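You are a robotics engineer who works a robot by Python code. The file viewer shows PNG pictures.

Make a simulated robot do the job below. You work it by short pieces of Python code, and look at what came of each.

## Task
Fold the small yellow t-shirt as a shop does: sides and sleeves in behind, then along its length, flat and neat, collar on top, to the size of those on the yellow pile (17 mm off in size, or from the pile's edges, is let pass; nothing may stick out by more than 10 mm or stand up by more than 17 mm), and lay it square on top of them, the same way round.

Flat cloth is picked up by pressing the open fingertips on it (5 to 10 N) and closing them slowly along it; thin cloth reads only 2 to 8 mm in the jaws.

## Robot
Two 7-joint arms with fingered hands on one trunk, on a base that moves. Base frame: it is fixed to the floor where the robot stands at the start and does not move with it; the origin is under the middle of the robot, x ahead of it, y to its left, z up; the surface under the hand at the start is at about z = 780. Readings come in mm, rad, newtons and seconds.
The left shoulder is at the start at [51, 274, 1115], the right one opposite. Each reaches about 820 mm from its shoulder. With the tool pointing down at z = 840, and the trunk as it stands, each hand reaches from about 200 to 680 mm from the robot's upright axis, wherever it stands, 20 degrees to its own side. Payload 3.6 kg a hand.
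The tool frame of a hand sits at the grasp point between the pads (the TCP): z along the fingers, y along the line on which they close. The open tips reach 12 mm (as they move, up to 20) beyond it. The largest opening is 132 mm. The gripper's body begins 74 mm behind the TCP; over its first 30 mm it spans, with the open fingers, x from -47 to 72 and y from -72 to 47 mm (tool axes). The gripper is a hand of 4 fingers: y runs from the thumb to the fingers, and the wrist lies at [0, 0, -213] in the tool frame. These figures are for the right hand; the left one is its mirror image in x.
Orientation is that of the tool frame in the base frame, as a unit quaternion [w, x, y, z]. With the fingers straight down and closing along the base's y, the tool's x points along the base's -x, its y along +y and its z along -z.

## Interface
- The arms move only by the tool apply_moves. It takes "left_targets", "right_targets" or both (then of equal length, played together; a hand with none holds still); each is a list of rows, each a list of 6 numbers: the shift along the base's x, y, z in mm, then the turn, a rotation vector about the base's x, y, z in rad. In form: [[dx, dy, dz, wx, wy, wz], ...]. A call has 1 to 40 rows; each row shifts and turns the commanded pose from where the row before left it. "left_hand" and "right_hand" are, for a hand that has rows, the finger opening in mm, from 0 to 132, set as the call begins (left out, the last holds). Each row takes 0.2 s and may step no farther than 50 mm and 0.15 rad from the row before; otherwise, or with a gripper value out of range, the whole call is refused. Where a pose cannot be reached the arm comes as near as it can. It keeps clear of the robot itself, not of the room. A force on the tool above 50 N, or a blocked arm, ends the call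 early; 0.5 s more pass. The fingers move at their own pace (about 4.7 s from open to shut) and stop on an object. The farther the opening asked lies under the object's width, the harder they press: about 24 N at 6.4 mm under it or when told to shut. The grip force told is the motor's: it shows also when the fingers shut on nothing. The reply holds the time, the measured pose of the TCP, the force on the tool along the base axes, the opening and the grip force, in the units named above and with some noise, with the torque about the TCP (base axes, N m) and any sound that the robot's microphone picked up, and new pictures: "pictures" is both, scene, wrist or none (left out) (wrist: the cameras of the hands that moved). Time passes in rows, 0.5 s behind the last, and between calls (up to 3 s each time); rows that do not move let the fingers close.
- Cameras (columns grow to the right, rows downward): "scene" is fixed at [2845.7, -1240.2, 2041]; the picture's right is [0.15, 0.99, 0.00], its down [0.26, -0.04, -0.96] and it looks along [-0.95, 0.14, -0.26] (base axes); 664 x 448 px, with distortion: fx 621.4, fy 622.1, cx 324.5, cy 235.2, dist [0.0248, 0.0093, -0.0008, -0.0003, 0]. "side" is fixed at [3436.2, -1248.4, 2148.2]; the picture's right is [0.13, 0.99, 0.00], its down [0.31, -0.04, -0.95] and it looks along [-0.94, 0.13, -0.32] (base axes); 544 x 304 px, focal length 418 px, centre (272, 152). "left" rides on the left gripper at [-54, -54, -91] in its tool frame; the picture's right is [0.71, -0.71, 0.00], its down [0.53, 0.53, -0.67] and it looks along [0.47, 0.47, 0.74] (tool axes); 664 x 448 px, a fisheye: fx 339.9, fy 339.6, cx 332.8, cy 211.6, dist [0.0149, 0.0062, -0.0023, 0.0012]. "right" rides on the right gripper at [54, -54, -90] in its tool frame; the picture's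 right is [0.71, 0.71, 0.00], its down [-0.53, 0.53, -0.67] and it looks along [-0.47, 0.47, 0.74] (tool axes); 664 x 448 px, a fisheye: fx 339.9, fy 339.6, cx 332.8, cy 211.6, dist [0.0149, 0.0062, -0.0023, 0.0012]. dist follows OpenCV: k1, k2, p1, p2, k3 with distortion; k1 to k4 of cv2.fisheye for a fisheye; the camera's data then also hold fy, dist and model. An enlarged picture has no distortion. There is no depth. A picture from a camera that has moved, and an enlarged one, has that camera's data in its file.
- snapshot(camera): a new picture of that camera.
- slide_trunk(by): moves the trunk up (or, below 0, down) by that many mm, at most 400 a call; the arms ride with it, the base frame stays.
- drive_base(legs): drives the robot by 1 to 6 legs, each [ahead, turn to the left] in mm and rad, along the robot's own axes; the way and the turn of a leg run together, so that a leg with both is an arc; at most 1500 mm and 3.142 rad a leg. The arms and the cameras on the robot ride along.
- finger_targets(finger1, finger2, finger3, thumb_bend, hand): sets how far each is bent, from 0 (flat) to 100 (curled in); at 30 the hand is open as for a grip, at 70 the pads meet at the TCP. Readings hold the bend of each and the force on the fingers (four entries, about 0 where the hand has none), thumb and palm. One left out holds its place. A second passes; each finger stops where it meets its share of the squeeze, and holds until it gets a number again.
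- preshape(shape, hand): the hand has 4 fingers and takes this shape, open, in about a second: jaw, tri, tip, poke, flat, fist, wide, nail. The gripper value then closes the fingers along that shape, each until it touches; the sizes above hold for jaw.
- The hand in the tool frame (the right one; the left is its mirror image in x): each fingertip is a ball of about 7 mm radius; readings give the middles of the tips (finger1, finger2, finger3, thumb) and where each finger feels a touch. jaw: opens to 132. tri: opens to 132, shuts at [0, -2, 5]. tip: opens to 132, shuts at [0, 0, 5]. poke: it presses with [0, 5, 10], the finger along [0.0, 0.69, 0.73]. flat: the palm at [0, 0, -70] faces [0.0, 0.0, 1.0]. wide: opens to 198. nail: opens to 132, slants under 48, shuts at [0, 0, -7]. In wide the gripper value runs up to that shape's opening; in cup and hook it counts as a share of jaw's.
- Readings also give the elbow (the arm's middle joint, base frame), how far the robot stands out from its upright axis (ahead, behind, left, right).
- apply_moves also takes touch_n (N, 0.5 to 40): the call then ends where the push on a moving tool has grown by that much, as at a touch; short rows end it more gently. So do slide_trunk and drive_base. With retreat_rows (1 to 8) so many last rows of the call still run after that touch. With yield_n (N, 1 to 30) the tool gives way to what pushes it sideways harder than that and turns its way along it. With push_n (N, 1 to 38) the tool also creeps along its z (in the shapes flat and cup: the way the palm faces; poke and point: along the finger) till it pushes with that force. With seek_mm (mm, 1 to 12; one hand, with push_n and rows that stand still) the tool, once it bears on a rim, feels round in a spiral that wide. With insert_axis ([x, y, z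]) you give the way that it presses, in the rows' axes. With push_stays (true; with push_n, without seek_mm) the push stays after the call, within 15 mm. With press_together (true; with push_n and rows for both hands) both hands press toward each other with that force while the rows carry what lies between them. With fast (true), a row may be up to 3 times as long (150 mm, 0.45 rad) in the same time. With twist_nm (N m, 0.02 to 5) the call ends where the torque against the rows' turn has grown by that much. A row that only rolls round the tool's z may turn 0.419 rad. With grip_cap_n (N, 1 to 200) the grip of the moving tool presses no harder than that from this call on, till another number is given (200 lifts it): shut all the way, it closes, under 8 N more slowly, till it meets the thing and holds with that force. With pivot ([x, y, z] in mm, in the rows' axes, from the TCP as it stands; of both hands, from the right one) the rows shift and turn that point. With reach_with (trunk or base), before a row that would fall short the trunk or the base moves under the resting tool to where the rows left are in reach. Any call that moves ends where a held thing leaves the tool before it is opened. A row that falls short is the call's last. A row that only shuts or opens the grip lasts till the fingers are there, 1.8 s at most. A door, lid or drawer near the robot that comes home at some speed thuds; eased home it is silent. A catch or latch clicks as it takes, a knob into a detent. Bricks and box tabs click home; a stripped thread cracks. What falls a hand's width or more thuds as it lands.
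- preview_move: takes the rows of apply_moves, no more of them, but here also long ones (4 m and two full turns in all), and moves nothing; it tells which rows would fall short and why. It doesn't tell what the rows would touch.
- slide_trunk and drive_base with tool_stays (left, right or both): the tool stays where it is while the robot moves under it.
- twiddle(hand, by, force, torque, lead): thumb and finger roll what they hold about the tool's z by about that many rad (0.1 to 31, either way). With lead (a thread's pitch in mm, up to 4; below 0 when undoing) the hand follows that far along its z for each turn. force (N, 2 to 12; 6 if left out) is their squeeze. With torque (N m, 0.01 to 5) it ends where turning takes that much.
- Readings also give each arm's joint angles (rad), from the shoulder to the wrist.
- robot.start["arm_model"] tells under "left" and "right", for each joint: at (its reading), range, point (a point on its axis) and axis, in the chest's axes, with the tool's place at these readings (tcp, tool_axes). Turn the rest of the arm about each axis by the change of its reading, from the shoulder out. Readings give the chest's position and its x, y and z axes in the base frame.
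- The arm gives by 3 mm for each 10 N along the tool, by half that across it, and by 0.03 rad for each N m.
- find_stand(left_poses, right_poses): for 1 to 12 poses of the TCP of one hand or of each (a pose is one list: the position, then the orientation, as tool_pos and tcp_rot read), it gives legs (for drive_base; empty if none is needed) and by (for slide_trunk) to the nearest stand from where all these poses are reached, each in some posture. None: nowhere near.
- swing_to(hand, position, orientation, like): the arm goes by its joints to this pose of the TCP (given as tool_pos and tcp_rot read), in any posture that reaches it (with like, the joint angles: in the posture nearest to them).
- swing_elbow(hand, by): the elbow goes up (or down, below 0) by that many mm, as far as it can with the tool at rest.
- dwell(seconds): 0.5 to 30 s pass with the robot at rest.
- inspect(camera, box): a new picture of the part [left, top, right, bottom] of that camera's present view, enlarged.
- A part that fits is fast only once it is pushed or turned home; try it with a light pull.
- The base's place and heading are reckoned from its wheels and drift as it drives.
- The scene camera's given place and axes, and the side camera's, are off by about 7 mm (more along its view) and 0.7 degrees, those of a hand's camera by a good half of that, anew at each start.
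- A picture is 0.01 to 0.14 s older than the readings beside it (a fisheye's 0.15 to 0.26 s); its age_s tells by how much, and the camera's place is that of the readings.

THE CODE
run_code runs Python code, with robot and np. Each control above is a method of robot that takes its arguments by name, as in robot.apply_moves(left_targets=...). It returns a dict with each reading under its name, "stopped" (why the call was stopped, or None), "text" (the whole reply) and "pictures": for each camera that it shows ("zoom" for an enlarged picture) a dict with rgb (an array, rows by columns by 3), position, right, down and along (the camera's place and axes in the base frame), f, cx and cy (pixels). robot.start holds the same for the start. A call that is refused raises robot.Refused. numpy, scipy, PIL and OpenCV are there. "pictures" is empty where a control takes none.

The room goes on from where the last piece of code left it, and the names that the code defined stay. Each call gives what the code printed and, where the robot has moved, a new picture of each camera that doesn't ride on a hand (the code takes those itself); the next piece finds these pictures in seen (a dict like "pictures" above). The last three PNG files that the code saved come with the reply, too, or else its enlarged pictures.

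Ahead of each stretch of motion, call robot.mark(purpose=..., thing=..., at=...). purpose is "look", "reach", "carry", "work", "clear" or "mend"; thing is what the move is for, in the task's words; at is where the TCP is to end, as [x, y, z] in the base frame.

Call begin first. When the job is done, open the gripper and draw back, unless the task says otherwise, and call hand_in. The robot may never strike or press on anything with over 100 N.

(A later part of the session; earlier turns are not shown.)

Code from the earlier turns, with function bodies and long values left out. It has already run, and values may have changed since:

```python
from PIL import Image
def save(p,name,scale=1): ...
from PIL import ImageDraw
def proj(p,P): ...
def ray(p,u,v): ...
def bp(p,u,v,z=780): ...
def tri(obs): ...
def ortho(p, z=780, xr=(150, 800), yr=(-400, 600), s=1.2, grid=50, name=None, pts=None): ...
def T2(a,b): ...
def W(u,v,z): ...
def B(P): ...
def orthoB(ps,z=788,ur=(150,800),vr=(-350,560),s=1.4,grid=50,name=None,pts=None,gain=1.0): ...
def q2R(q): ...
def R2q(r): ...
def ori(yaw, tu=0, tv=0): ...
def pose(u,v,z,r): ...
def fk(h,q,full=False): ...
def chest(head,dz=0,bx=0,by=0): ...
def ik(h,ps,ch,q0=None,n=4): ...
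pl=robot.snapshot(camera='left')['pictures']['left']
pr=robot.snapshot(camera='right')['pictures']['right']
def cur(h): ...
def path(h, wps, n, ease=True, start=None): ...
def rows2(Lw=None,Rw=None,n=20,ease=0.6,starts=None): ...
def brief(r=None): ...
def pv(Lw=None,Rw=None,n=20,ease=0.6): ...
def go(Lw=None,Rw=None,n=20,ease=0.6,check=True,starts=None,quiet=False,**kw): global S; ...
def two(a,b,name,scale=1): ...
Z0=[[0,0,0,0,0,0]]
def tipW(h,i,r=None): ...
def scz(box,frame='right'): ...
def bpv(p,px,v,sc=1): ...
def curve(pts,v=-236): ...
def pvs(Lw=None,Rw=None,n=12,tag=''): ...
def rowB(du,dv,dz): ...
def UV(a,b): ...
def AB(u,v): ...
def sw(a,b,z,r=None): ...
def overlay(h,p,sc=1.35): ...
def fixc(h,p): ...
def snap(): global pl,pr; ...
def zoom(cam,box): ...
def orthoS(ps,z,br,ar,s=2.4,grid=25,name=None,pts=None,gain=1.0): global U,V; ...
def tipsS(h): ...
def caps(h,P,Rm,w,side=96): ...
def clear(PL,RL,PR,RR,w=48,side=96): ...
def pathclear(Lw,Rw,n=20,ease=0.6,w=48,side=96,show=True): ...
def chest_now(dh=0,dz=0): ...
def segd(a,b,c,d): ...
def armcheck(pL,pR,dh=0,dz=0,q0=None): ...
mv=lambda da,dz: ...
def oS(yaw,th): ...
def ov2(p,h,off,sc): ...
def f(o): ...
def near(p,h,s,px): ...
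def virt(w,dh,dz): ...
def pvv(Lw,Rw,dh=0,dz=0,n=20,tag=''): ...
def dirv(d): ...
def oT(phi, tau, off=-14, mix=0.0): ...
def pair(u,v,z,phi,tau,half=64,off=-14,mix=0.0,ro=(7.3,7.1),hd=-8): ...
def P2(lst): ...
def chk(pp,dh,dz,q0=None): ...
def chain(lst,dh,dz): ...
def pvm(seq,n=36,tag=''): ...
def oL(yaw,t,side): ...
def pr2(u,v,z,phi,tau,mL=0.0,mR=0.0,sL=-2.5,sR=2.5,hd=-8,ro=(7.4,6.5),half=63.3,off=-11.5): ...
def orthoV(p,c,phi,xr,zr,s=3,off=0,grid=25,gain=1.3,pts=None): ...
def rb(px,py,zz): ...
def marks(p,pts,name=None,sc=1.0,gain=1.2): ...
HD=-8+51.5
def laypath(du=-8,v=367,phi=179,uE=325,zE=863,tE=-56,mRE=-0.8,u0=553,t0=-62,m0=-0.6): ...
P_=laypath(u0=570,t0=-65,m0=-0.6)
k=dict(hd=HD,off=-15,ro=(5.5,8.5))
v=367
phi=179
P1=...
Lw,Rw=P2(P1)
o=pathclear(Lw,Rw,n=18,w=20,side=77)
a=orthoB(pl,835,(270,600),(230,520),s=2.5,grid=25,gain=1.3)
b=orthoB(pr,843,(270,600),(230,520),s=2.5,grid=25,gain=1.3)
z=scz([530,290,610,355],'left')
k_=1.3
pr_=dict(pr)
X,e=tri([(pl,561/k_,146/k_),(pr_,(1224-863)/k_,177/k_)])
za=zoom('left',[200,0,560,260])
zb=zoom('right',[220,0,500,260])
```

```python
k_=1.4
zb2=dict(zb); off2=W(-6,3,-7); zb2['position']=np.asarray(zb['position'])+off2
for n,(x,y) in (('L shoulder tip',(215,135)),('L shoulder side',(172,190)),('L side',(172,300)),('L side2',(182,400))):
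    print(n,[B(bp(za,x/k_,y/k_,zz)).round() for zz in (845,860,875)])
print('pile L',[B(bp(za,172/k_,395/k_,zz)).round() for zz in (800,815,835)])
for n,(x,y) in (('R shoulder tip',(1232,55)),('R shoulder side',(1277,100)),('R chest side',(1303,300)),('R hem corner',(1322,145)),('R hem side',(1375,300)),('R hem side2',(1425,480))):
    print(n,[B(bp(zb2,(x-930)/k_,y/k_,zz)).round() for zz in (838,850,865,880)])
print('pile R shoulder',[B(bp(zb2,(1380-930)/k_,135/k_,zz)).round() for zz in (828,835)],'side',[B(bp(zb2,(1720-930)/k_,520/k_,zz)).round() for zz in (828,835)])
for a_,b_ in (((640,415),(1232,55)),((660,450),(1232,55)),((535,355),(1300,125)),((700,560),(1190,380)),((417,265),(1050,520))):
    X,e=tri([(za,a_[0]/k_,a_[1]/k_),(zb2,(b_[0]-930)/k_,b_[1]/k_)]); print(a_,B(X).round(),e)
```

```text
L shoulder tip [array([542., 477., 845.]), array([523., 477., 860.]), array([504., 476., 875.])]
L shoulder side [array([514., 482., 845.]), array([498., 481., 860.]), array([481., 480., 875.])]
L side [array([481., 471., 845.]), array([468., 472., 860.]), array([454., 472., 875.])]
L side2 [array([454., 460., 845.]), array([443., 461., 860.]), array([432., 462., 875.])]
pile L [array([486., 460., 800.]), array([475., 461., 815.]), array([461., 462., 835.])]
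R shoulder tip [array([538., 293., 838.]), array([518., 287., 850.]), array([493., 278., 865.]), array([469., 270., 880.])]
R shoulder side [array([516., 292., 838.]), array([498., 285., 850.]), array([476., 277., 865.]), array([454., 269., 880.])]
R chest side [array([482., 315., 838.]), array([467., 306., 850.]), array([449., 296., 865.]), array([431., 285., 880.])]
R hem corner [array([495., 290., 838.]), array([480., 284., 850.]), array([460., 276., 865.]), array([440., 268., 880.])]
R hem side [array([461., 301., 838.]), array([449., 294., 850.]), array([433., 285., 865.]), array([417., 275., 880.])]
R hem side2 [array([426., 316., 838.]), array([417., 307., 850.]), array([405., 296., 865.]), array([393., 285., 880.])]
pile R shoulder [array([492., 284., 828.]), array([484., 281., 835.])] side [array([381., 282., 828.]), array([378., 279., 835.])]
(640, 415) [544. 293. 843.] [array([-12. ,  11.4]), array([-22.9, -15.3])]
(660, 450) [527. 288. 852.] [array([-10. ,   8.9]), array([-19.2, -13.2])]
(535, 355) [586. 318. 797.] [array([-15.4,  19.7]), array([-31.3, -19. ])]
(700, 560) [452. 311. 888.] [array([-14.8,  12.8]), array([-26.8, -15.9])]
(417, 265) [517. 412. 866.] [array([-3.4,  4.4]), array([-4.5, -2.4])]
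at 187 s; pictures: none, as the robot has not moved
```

```python
P2_=[pr2(352,360,889,175,-56,0.1,-0.9,**k),pr2(316,361,864,175.5,-55,0.2,-0.9,**k)]
Lw,Rw=P2(P2_); o=pathclear(Lw,Rw,n=10,w=20,side=77); assert min(o)[0]>5
pvm([(p,0,0) for p in P2_+[pr2(292,361,864,175.5,-48,0.2,-0.9,**k)]],30)
go(Lw,Rw,n=10)
snap(); two(pl,pr,'h.png',1.3)
za=zoom('left',[200,0,560,260]); zb=zoom('right',[180,0,520,300]); 
for q in (za,zb): q['rgb']=np.clip(np.asarray(q['rgb'])*1.3,0,255)
two(za,zb,'z.png',1.4)
z=scz([530,290,610,355],'left'); save(z,'s.png',1.4)
print([[B(tipW(h,i)).round() for i in range(4)] for h in ('left','right')])
```

```text
[21.5, 21.3, 21.3, 21.4, 21.9, 21.7, 21.1, 20.9, 20.9, 21.2, 21.5] (20.9, 'f+x', 'f-x') (21.5, 'f+x', 'f-x')
 [10/seg] every row is in reach
t 189.8 stopped: None
  left [319.9 424.2 864.4] yaw 154.1 z [ 0.8  -0.14 -0.58] F [ 0.1 -1.4  0.3] w 10.9 grip 18.0 ff [0.0, 0.0, 0.0, 0.0, 0.0, 0.1]
     tips [[-75.6, 0.6, 4.2], [-0.4, 16.4, 2.4], [76.2, 0.4, 4.3], [1.1, -0.6, 3.0]] q [ 1.36  0.9  -1.48  1.71 -1.66  0.32 -0.17]
  right [315.7 301.9 873. ] yaw 144.0 z [ 0.82  0.16 -0.56] F [-2.9  1.1  0.7] w 10.2 grip 17.5 ff [0.1, 0.0, 0.1, 0.0, 0.0, 0.0]
     tips [[74.3, -0.2, 4.2], [-0.1, 16.1, 2.1], [-76.4, 0.6, 4.1], [0.3, 0.4, 3.8]] q [ 1.84  0.04 -1.75  1.53  1.19 -1.9  -0.02]
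[[array([343., 496., 872.]), array([313., 429., 850.]), array([303., 351., 851.]), array([322., 423., 863.])], [array([311., 236., 839.]), array([308., 309., 860.]), array([327., 371., 903.]), array([319., 302., 870.])]]
at 190 s; pictures: scene, side, h.png, z.png, s.png
```

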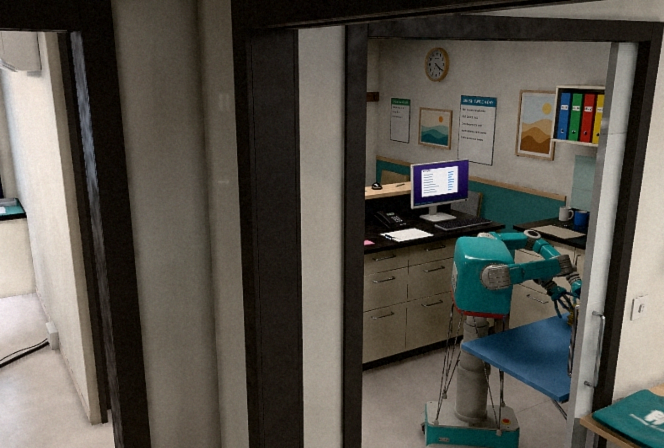

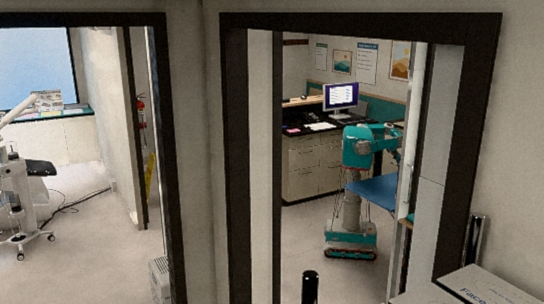

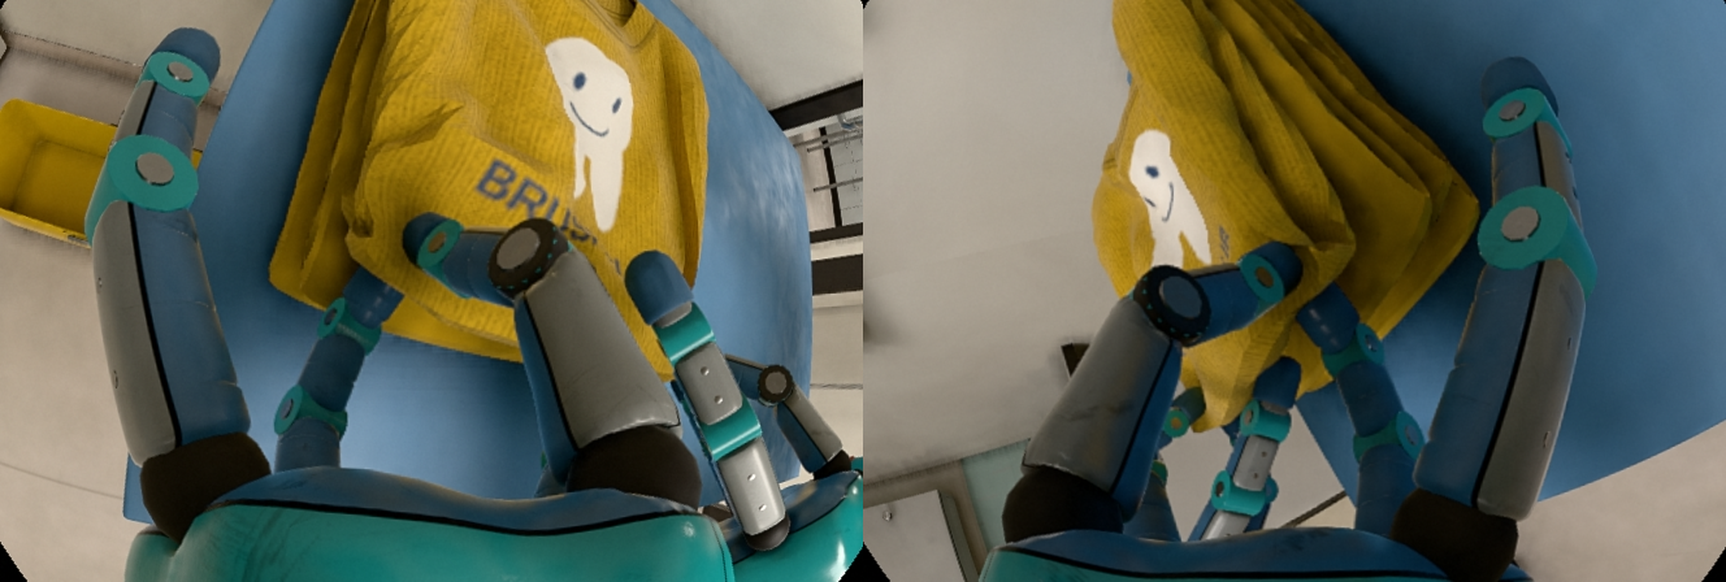

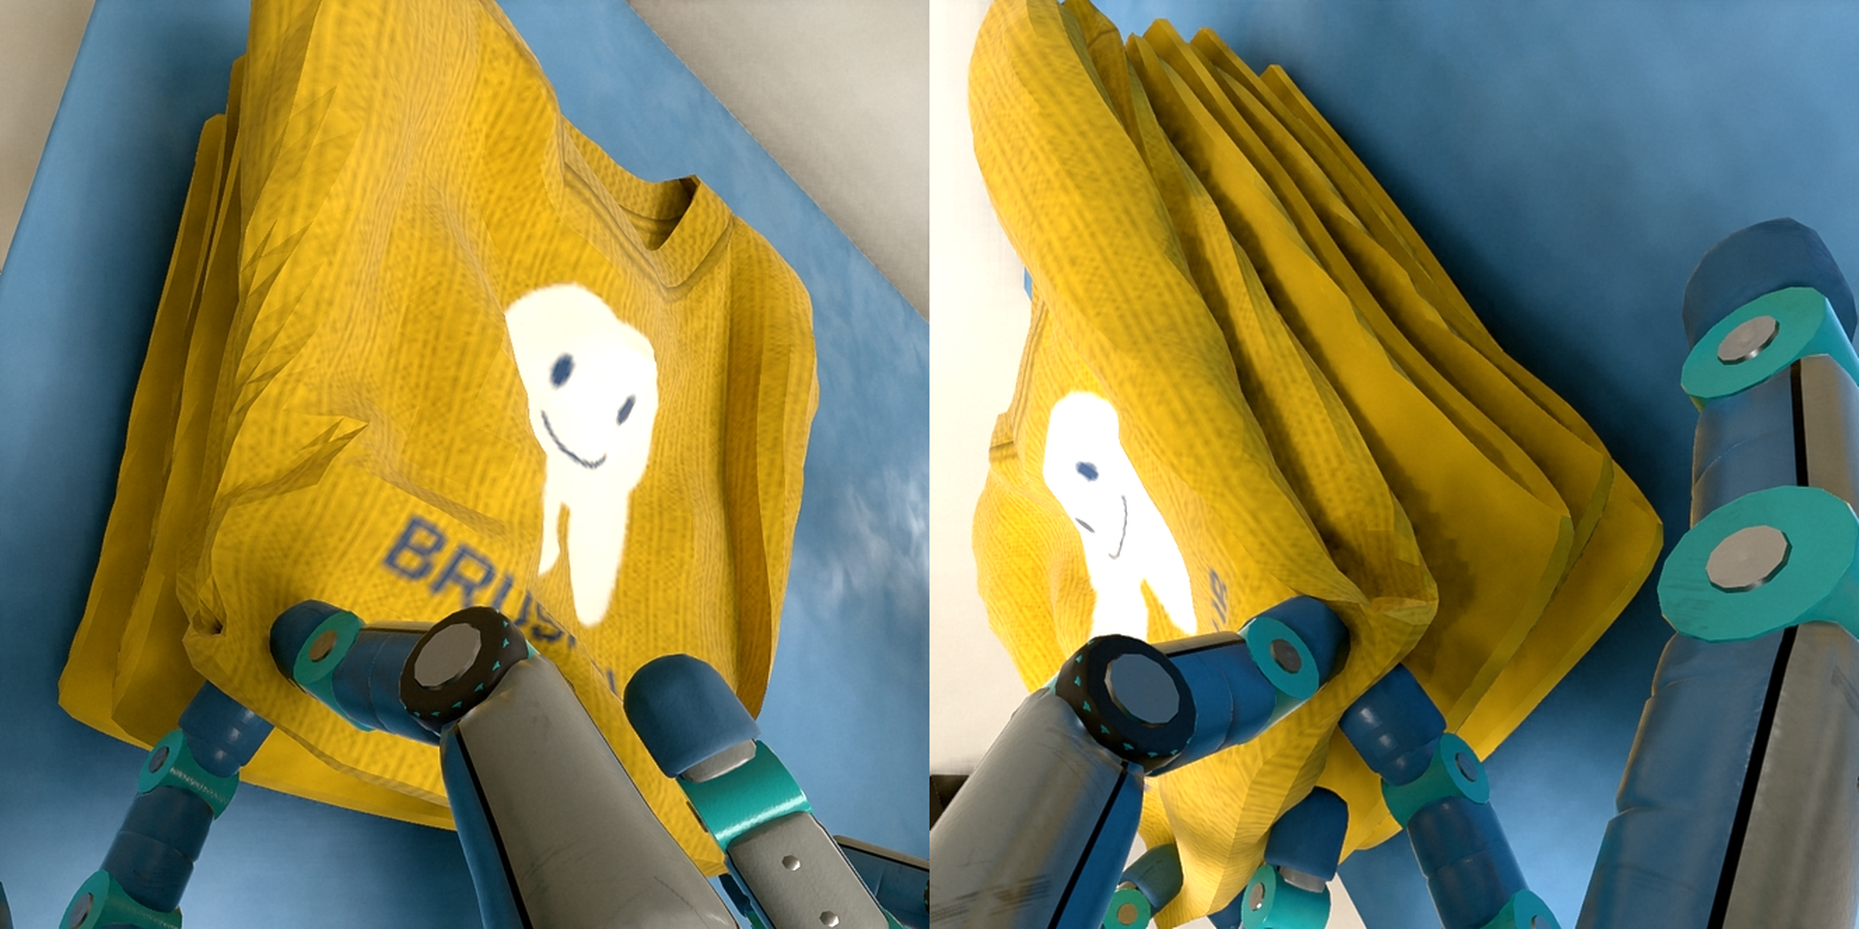

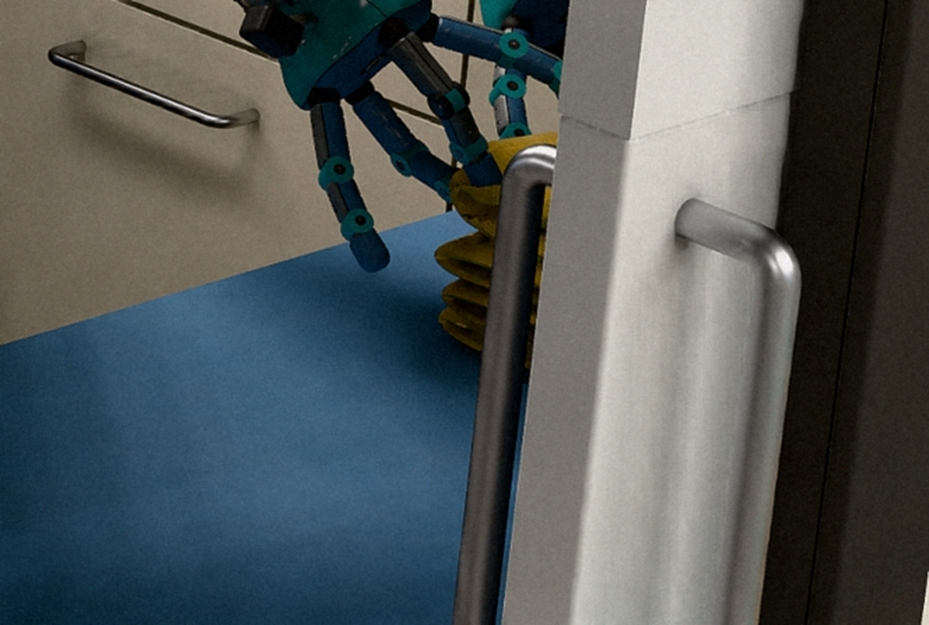

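```python
print(B(pl['position']),B(pr['position']))
zl=zoom('left',[170,0,560,330]); zr=zoom('right',[170,0,500,330])
a=orthoB([pl,zl],835,(270,600),(230,520),s=2.5,grid=25,gain=1.3); b=orthoB([pr,zr],843,(270,600),(230,520),s=2.5,grid=25,gain=1.3)
two(a,b,'o.png')
a=orthoB([pl,zl],860,(270,600),(230,520),s=2.5,grid=25,gain=1.3); b=orthoB([pr,zr],868,(270,600),(230,520),s=2.5,grid=25,gain=1.3)
two(a,b,'o2.png')
k_=1.4
zb2=dict(zb); zb2['position']=np.asarray(zb['position'])+W(-6,3,-7)
for n,a_,b_ in (('right eye',(626,409),(1087,471)),('left eye',(562,371),(1085,525)),('right root',(592,625),(1188,630)),('smile R',(604,457),(1124,497))):
    X,e=tri([(za,a_[0]/k_,a_[1]/k_),(zb2,(b_[0]-930)/k_,b_[1]/k_)]); print(n,B(X).round(),e)
print('collar tip R',[B(bp(za,694/k_,177/k_,zz)).round() for zz in (840,850,860,870)])
print('collar front',[B(bp(za,668/k_,290/k_,zz)).round() for zz in (850,860,870)])
```

```text
[287.17202972 471.47582235 968.20863   ] [267.37719742 213.27095224 933.26641   ]
right eye [406. 353. 865.] [array([-3.8,  3.3]), array([-4.1, -1.7])]
left eye [406. 373. 863.] [array([-3.3,  3.3]), array([-3.3, -1.4])]
right root [349. 351. 861.] [array([-2.5,  2.7]), array([-3.1, -2. ])]
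smile R [395. 352. 859.] [array([-3.9,  3.5]), array([-4.3, -2.1])]
collar tip R [array([546., 300., 840.]), array([526., 313., 850.]), array([505., 327., 860.]), array([485., 340., 870.])]
collar front [array([475., 321., 850.]), array([459., 333., 860.]), array([443., 346., 870.])]
at 190 s; pictures: o.png, o2.png
```

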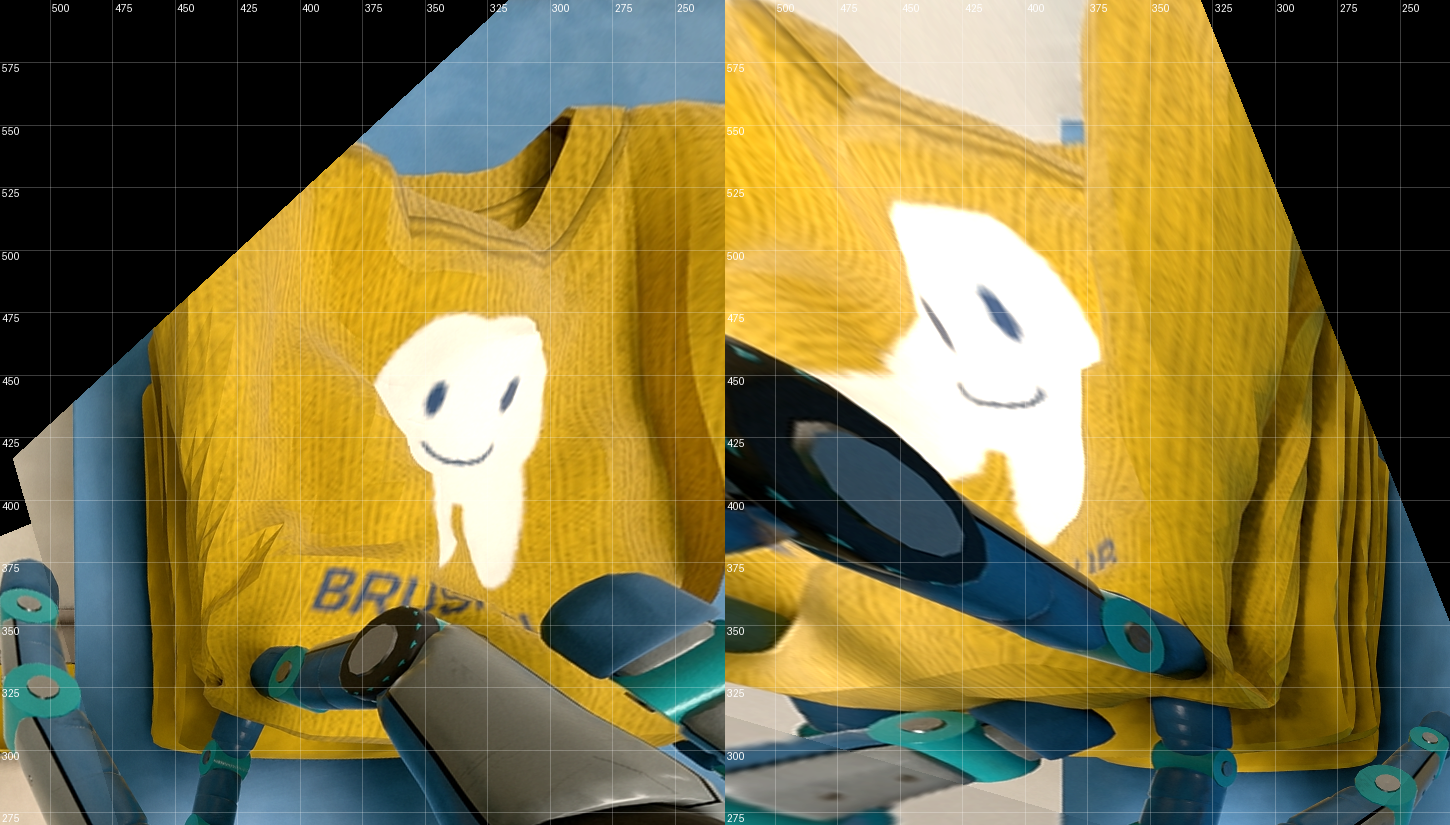

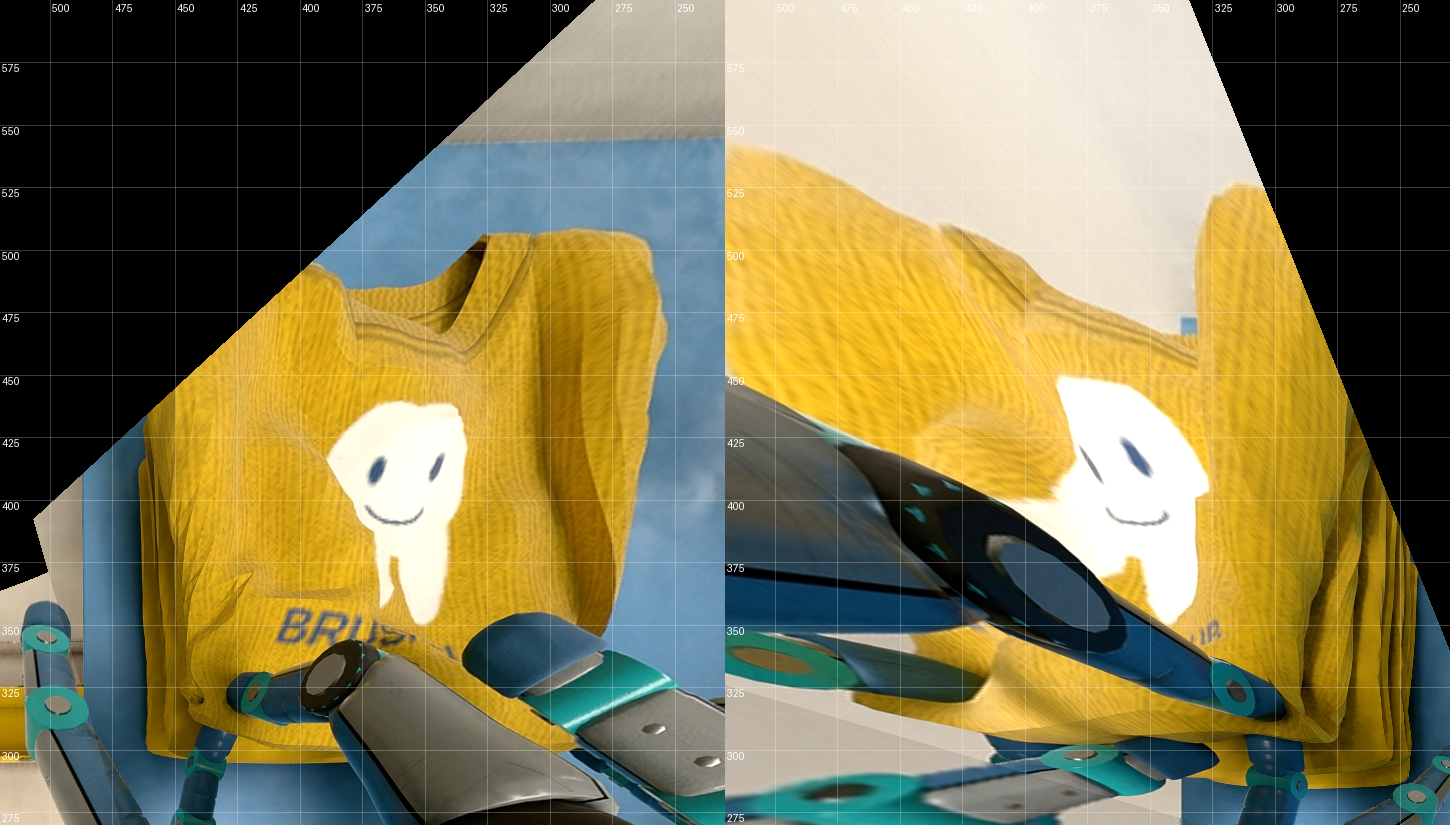

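```python
Q=[pr2(300,361,863,175.5,-52,0.2,-0.9,**k),pr2(283,361,866,175.5,-44,0.2,-0.9,**k),pr2(274,361,895,175.5,-35,0.1,-0.6,half=68,**k),pr2(320,363,1000,177,-30,0,-0.3,half=80,**k)]
pvm([(p,0,0) for p in Q],32)
Lw,Rw=P2(Q); o=pathclear(Lw,Rw,n=16,w=36,side=96)
for p in Q:
    print([[np.round(B(W(*w[:3])+w[3].apply(t))).astype(int).tolist() for t in ([0,25,5],[0,-25,5],[96*m,0,-9])] for w,m in zip(p,(1,-1))])
```

```text
[8/seg] every row is in reach
[8.2, 8.5, 8.9, 9.3, 9.6, 11.4, 16.8, 19.7, 20.3, 20.9, 21.3, 21.8, 22.4, 22.8, 23.1, 23.3, 23.5] (8.2, 'f+x', 'f2b') (23.5, 'f+x', 'f-x')
[[[294, 430, 841], [323, 417, 879], [272, 334, 856]], [[288, 313, 851], [318, 292, 886], [305, 387, 916]]]
[[[274, 431, 845], [308, 416, 879], [254, 334, 862]], [[268, 312, 856], [303, 293, 886], [293, 388, 916]]]
[[[263, 436, 877], [301, 421, 905], [245, 339, 893]], [[256, 306, 886], [295, 288, 913], [291, 386, 937]]]
[[[306, 450, 984], [347, 435, 1008], [292, 352, 999]], [[302, 295, 992], [343, 279, 1016], [339, 377, 1036]]]
at 190 s; pictures: scene, side
```

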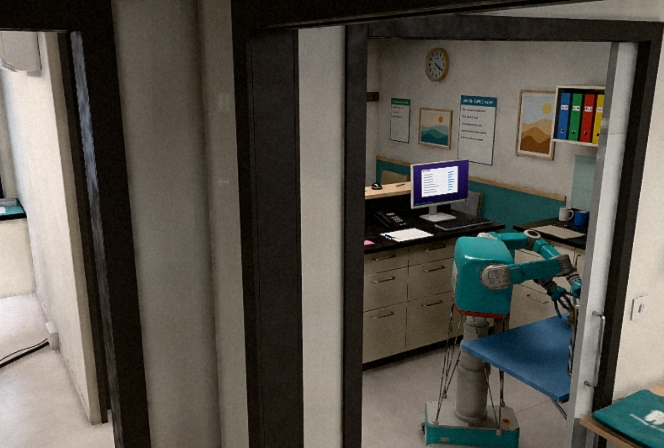

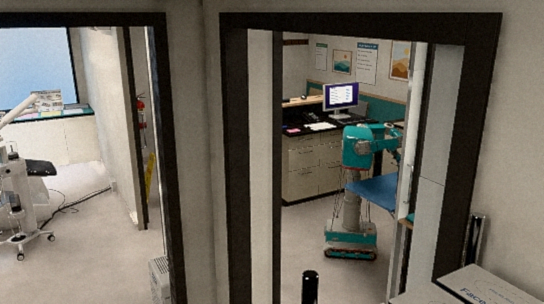

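```python
robot.mark(purpose='clear',thing='folded yellow t-shirt on the yellow pile',at=[float(x) for x in W(*Q[-1][0][:3])])
S=robot.apply_moves(left_targets=Z0*3,right_targets=Z0*3,left_hand=36,right_hand=36); brief()
Lw,Rw=P2(Q[:2]); go(Lw,Rw,n=6)
snap(); two(pl,pr,'h.png',1.3)
z=scz([530,290,610,355],'left'); save(z,'s.png',1.4)
```

```text
t 191.3 stopped: None
  left [320.  424.5 864.5] yaw 154.1 z [ 0.8  -0.14 -0.58] F [-0.1 -1.4  0.3] w 37.0 grip 0.0 ff [0.0, 0.0, 0.0, 0.1, 0.0, 0.0]
     tips [[-96.0, 0.4, -9.1], [0.7, 24.5, 5.2], [95.3, -0.1, -8.1], [-0.4, -25.1, 5.3]] q [ 1.36  0.9  -1.48  1.71 -1.66  0.32 -0.17]
  right [315.6 301.9 873. ] yaw 144.2 z [ 0.81  0.17 -0.56] F [-3.1  0.8  0.7] w 36.0 grip 0.1 ff [0.0, 0.0, 0.0, 0.0, 0.1, 0.0]
     tips [[95.8, 0.5, -9.0], [-0.1, 25.0, 5.7], [-96.0, 0.3, -9.3], [0.9, -24.7, 5.2]] q [ 1.84  0.04 -1.75  1.53  1.19 -1.89 -0.02]
t 193.1 stopped: None
  left [288.1 423.8 865.7] yaw 157.6 z [ 0.68 -0.13 -0.72] F [-0.  -1.2  0.5] w 37.0 grip 0.1 ff [0.1, 0.0, 0.0, 0.0, 0.0, 0.1]
     tips [[-96.0, 0.4, -9.1], [0.7, 24.5, 5.2], [95.3, -0.1, -8.1], [-0.4, -25.1, 5.3]] q [ 1.45  0.95 -1.52  1.77 -1.57  0.51 -0.17]
  right [281.7 301.5 873.7] yaw 151.0 z [ 0.7   0.14 -0.7 ] F [-2.8  0.3  0.6] w 36.0 grip 0.0 ff [0.0, 0.0, 0.0, 0.1, 0.1, 0.1]
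     tips [[95.8, 0.5, -9.0], [-0.1, 25.0, 5.7], [-96.0, 0.3, -9.3], [0.9, -24.7, 5.2]] q [ 1.87  0.06 -1.68  1.53  1.31 -1.79 -0.04]
at 193 s; pictures: scene, side, h.png, s.png
```

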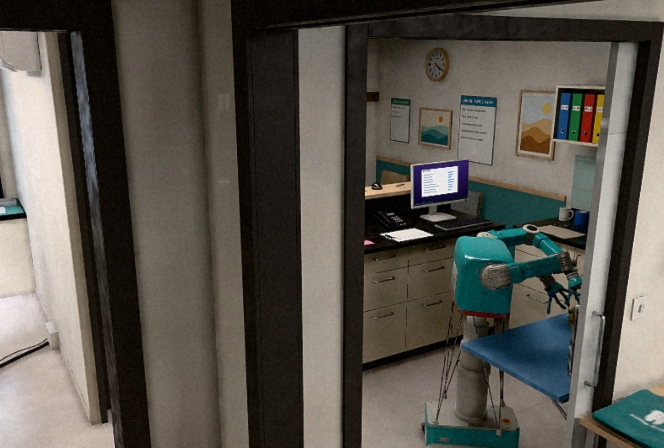

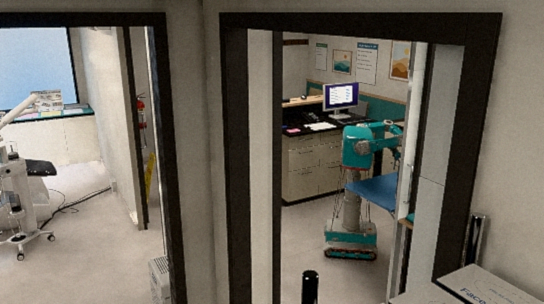

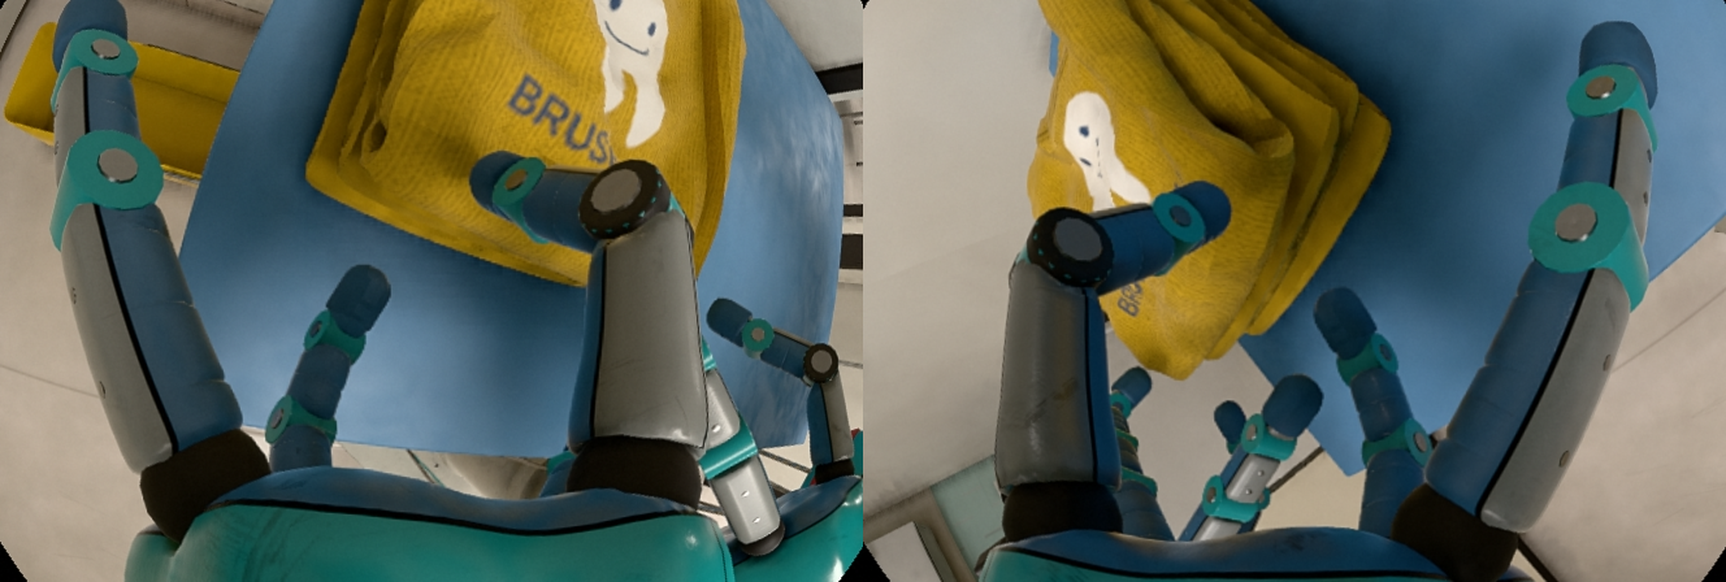

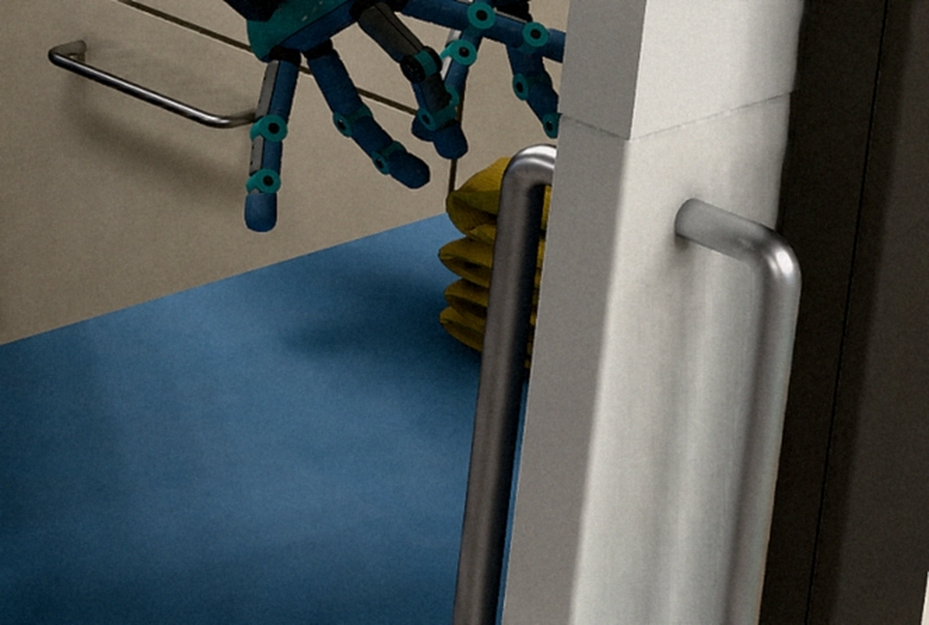

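```python
pl0,pr0=pl,pr
zl0=zoom('left',[200,0,600,250]); zr0=zoom('right',[100,0,450,310])
def simcam(h,w,p0=None):
    p0=p0 or (pl if h=='left' else pr); P0=np.array(S[h+'_tool_pos']); R0=q2R(S[h+'_tcp_rot']); D=w[3]*R0.inv(); q=dict(p0)
    q['position']=W(*w[:3])+D.apply(np.asarray(p0['position'])-P0)
    for n in ('right','down','along'): q[n]=D.apply(np.asarray(p0[n]))
    return q
box=[W(u,v,zz) for zz in (835,865) for u,v in ((298,280),(298,455),(520,462),(520,283))]
def showsim(cands,name='sim.png'):
    ims=[]
    for c in cands:
        row=[]
        for h,w in zip(('left','right'),c):
            q=simcam(h,w); I=Image.fromarray(np.asarray(q['rgb']).astype(np.uint8)); D=ImageDraw.Draw(I)
            for o_ in (0,4):
                pts=[]
                for i in range(4):
                    a_,b_=box[o_+i],box[o_+(i+1)%4]
                    pts+=[tuple(proj(q,a_+(b_-a_)*t)) for t in np.linspace(0,1,8)]
                D.line(pts,fill=(255,0,0),width=2)
            row.append(np.asarray(I))
        ims.append(np.hstack(row))
    I=Image.fromarray(np.vstack(ims)); I=I.resize((int(I.width*0.75),int(I.height*0.75))); I.save(name)
cands=[pr2(320,363,1000,177,-30,0,-0.3,half=80,**k),pr2(320,365,1020,177,-45,0,-0.3,half=80,**k),pr2(300,365,1000,177,-40,0,-0.3,half=70,**k)]
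showsim(cands)
for q in (zl0,zr0): q['rgb']=np.clip(np.asarray(q['rgb'])*1.3,0,255)
two(zl0,zr0,'z.png',1.4)
```

```text
at 193 s; pictures: sim.png, z.png
```

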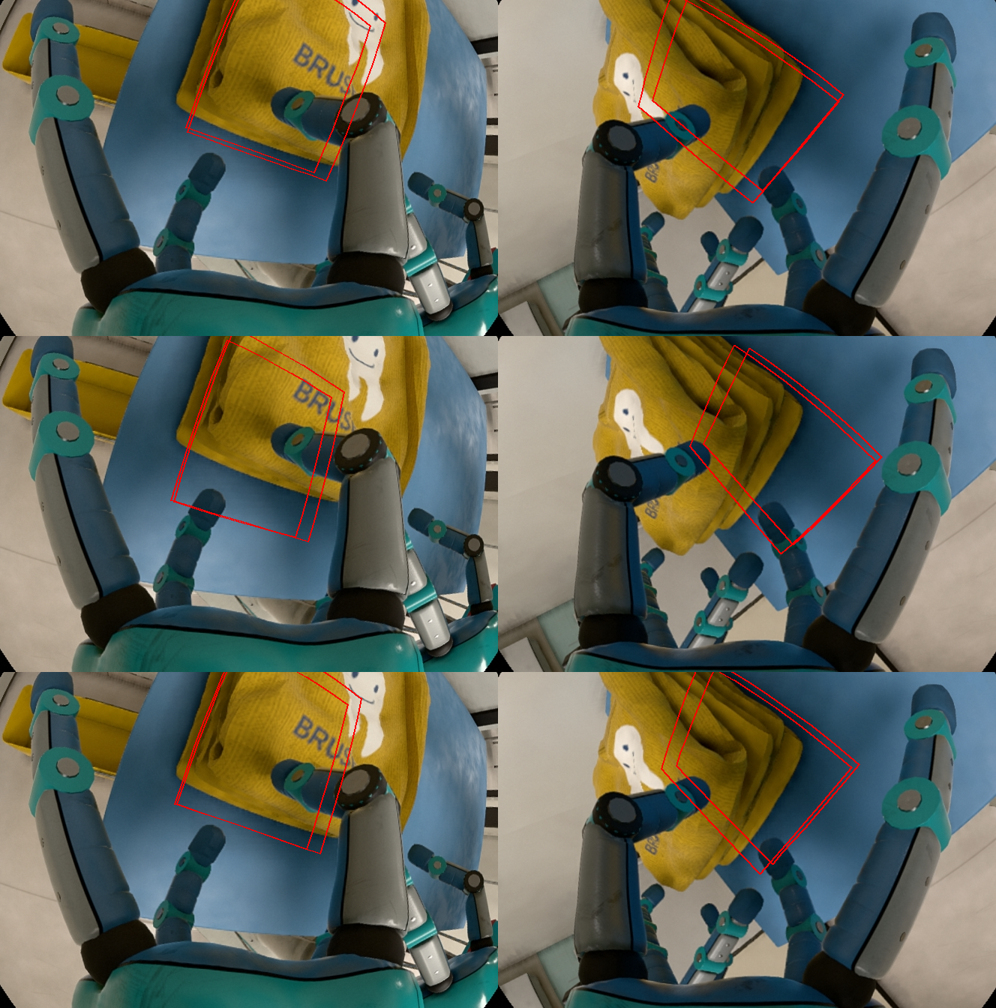

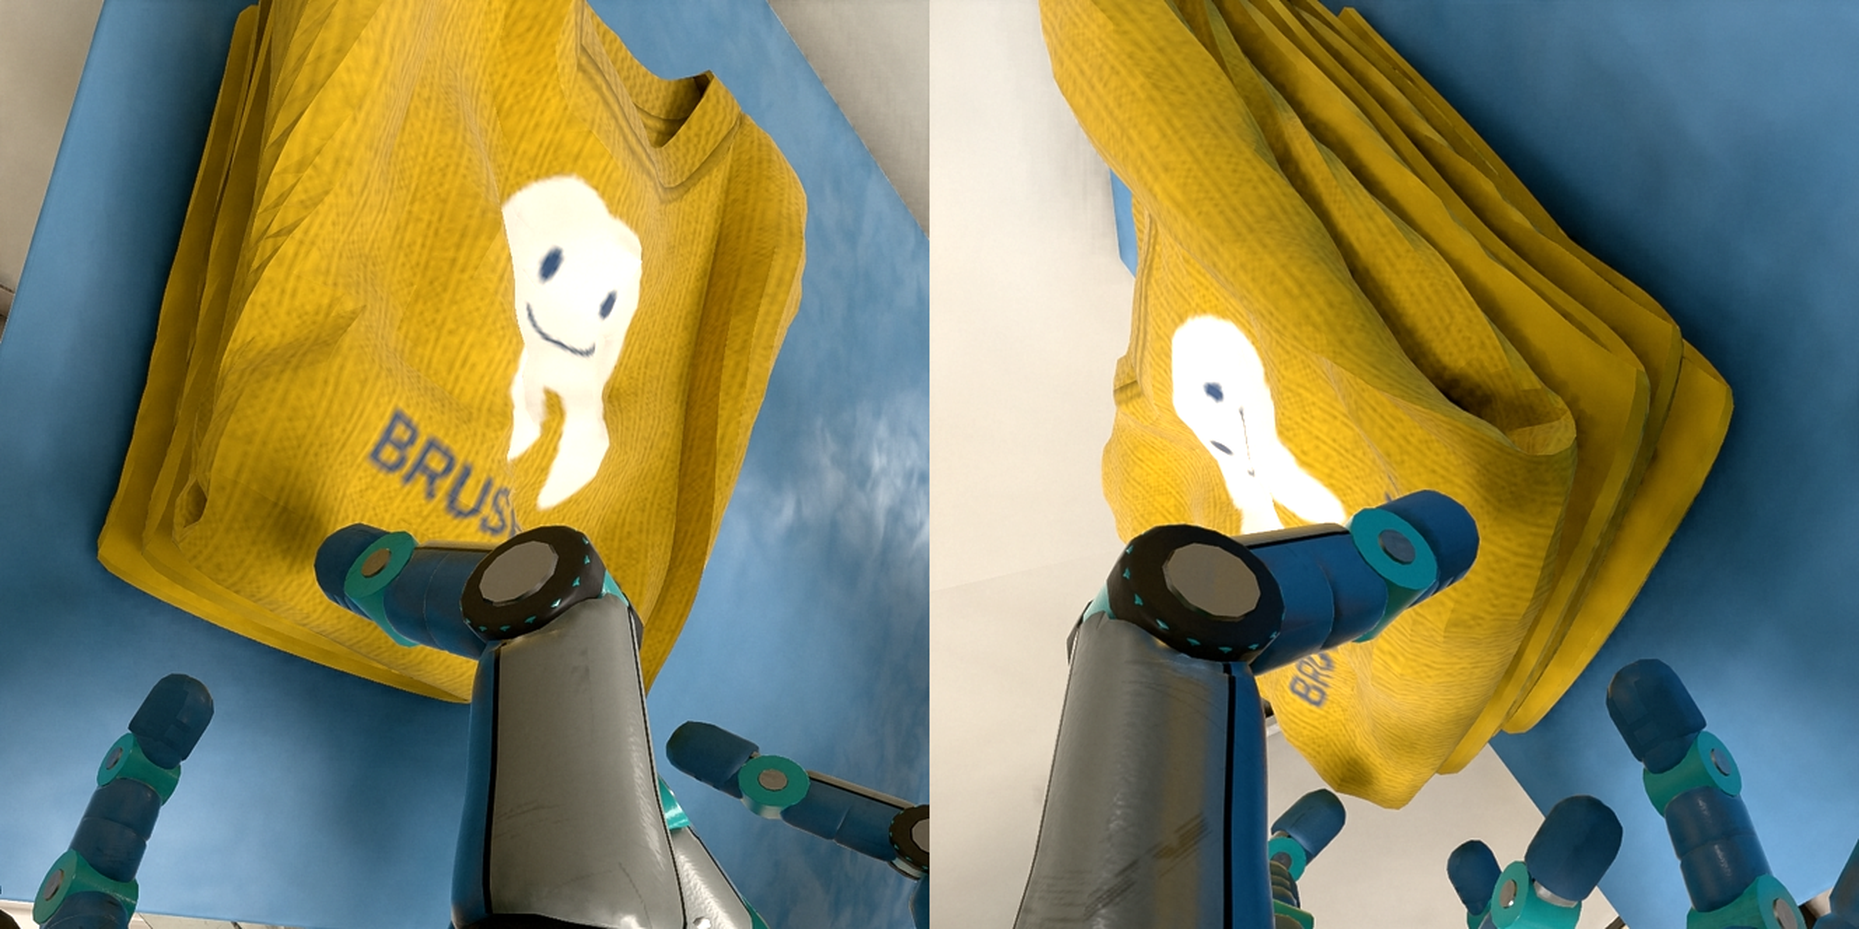

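```python
Q2=[pr2(280,362,900,175.5,-40,0.1,-0.7,half=70,**k),pr2(385,366,1000,177,-38,0,-0.3,half=84,**k)]
Lw,Rw=P2(Q2); o=pathclear(Lw,Rw,n=10,w=36,side=96); p=Q2[-1]; c_=clear(W(*p[0][:3]),p[0][3],W(*p[1][:3]),p[1][3],80,96); print(c_)
assert min(o)[0]>5 and c_[0]>5
go(Lw,Rw,n=10,left_hand=80,right_hand=80)
snap(); two(pl,pr,'h.png',1.3)
zl=zoom('left',[200,0,480,280]); zr=zoom('right',[240,0,560,300])
a=orthoB([pl,zl],855,(270,560),(240,500),s=3,grid=25,gain=1.3); b=orthoB([pr,zr],863,(270,560),(240,500),s=3,grid=25,gain=1.3)
two(a,b,'o.png')
za,zb=dict(zl),dict(zr)
for q in (za,zb): q['rgb']=np.clip(np.asarray(q['rgb'])*1.3,0,255)
two(za,zb,'z.png',1.4); print(B(pl['position']),B(pr['position']))
```

```text
[9.9, 13.7, 19.4, 22.4, 23.5, 24.6, 25.5, 26.1, 26.4, 26.6, 26.5] (9.9, 'f+x', 'f2b') (26.5, 'f+x', 'f-x')
(26.5, 'f+x', 'f-x')
t 196.2 stopped: None
  left [389.2 449.9 999.2] yaw 158.6 z [ 0.61 -0.07 -0.79] F [-0.1 -1.   0.3] w 78.9 grip 0.1 ff [0.1, 0.1, 0.0, 0.0, 0.0, 0.0]
     tips [[-96.0, 0.4, -9.1], [-0.1, 45.4, 5.3], [95.3, -0.1, -8.1], [0.1, -45.5, 5.3]] q [ 1.73  0.66 -1.39  1.27 -1.29  0.92 -0.34]
  right [ 385.   285.8 1008.7] yaw 156.4 z [ 0.63  0.05 -0.78] F [-2.5  0.5  0.5] w 79.7 grip 0.1 ff [0.0, 0.1, 0.0, 0.0, 0.1, 0.0]
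     tips [[95.8, 0.5, -9.0], [-0.2, 46.1, 6.8], [-96.0, 0.3, -9.3], [0.1, -47.4, 5.9]] q [ 2.06  0.48 -1.61  1.66  1.55 -1.76 -0.38]
[ 386.18454482  489.43898941 1110.87535   ] [ 356.2342339   208.50497886 1092.45402   ]
at 196 s; pictures: scene, side, h.png, o.png, z.png
```

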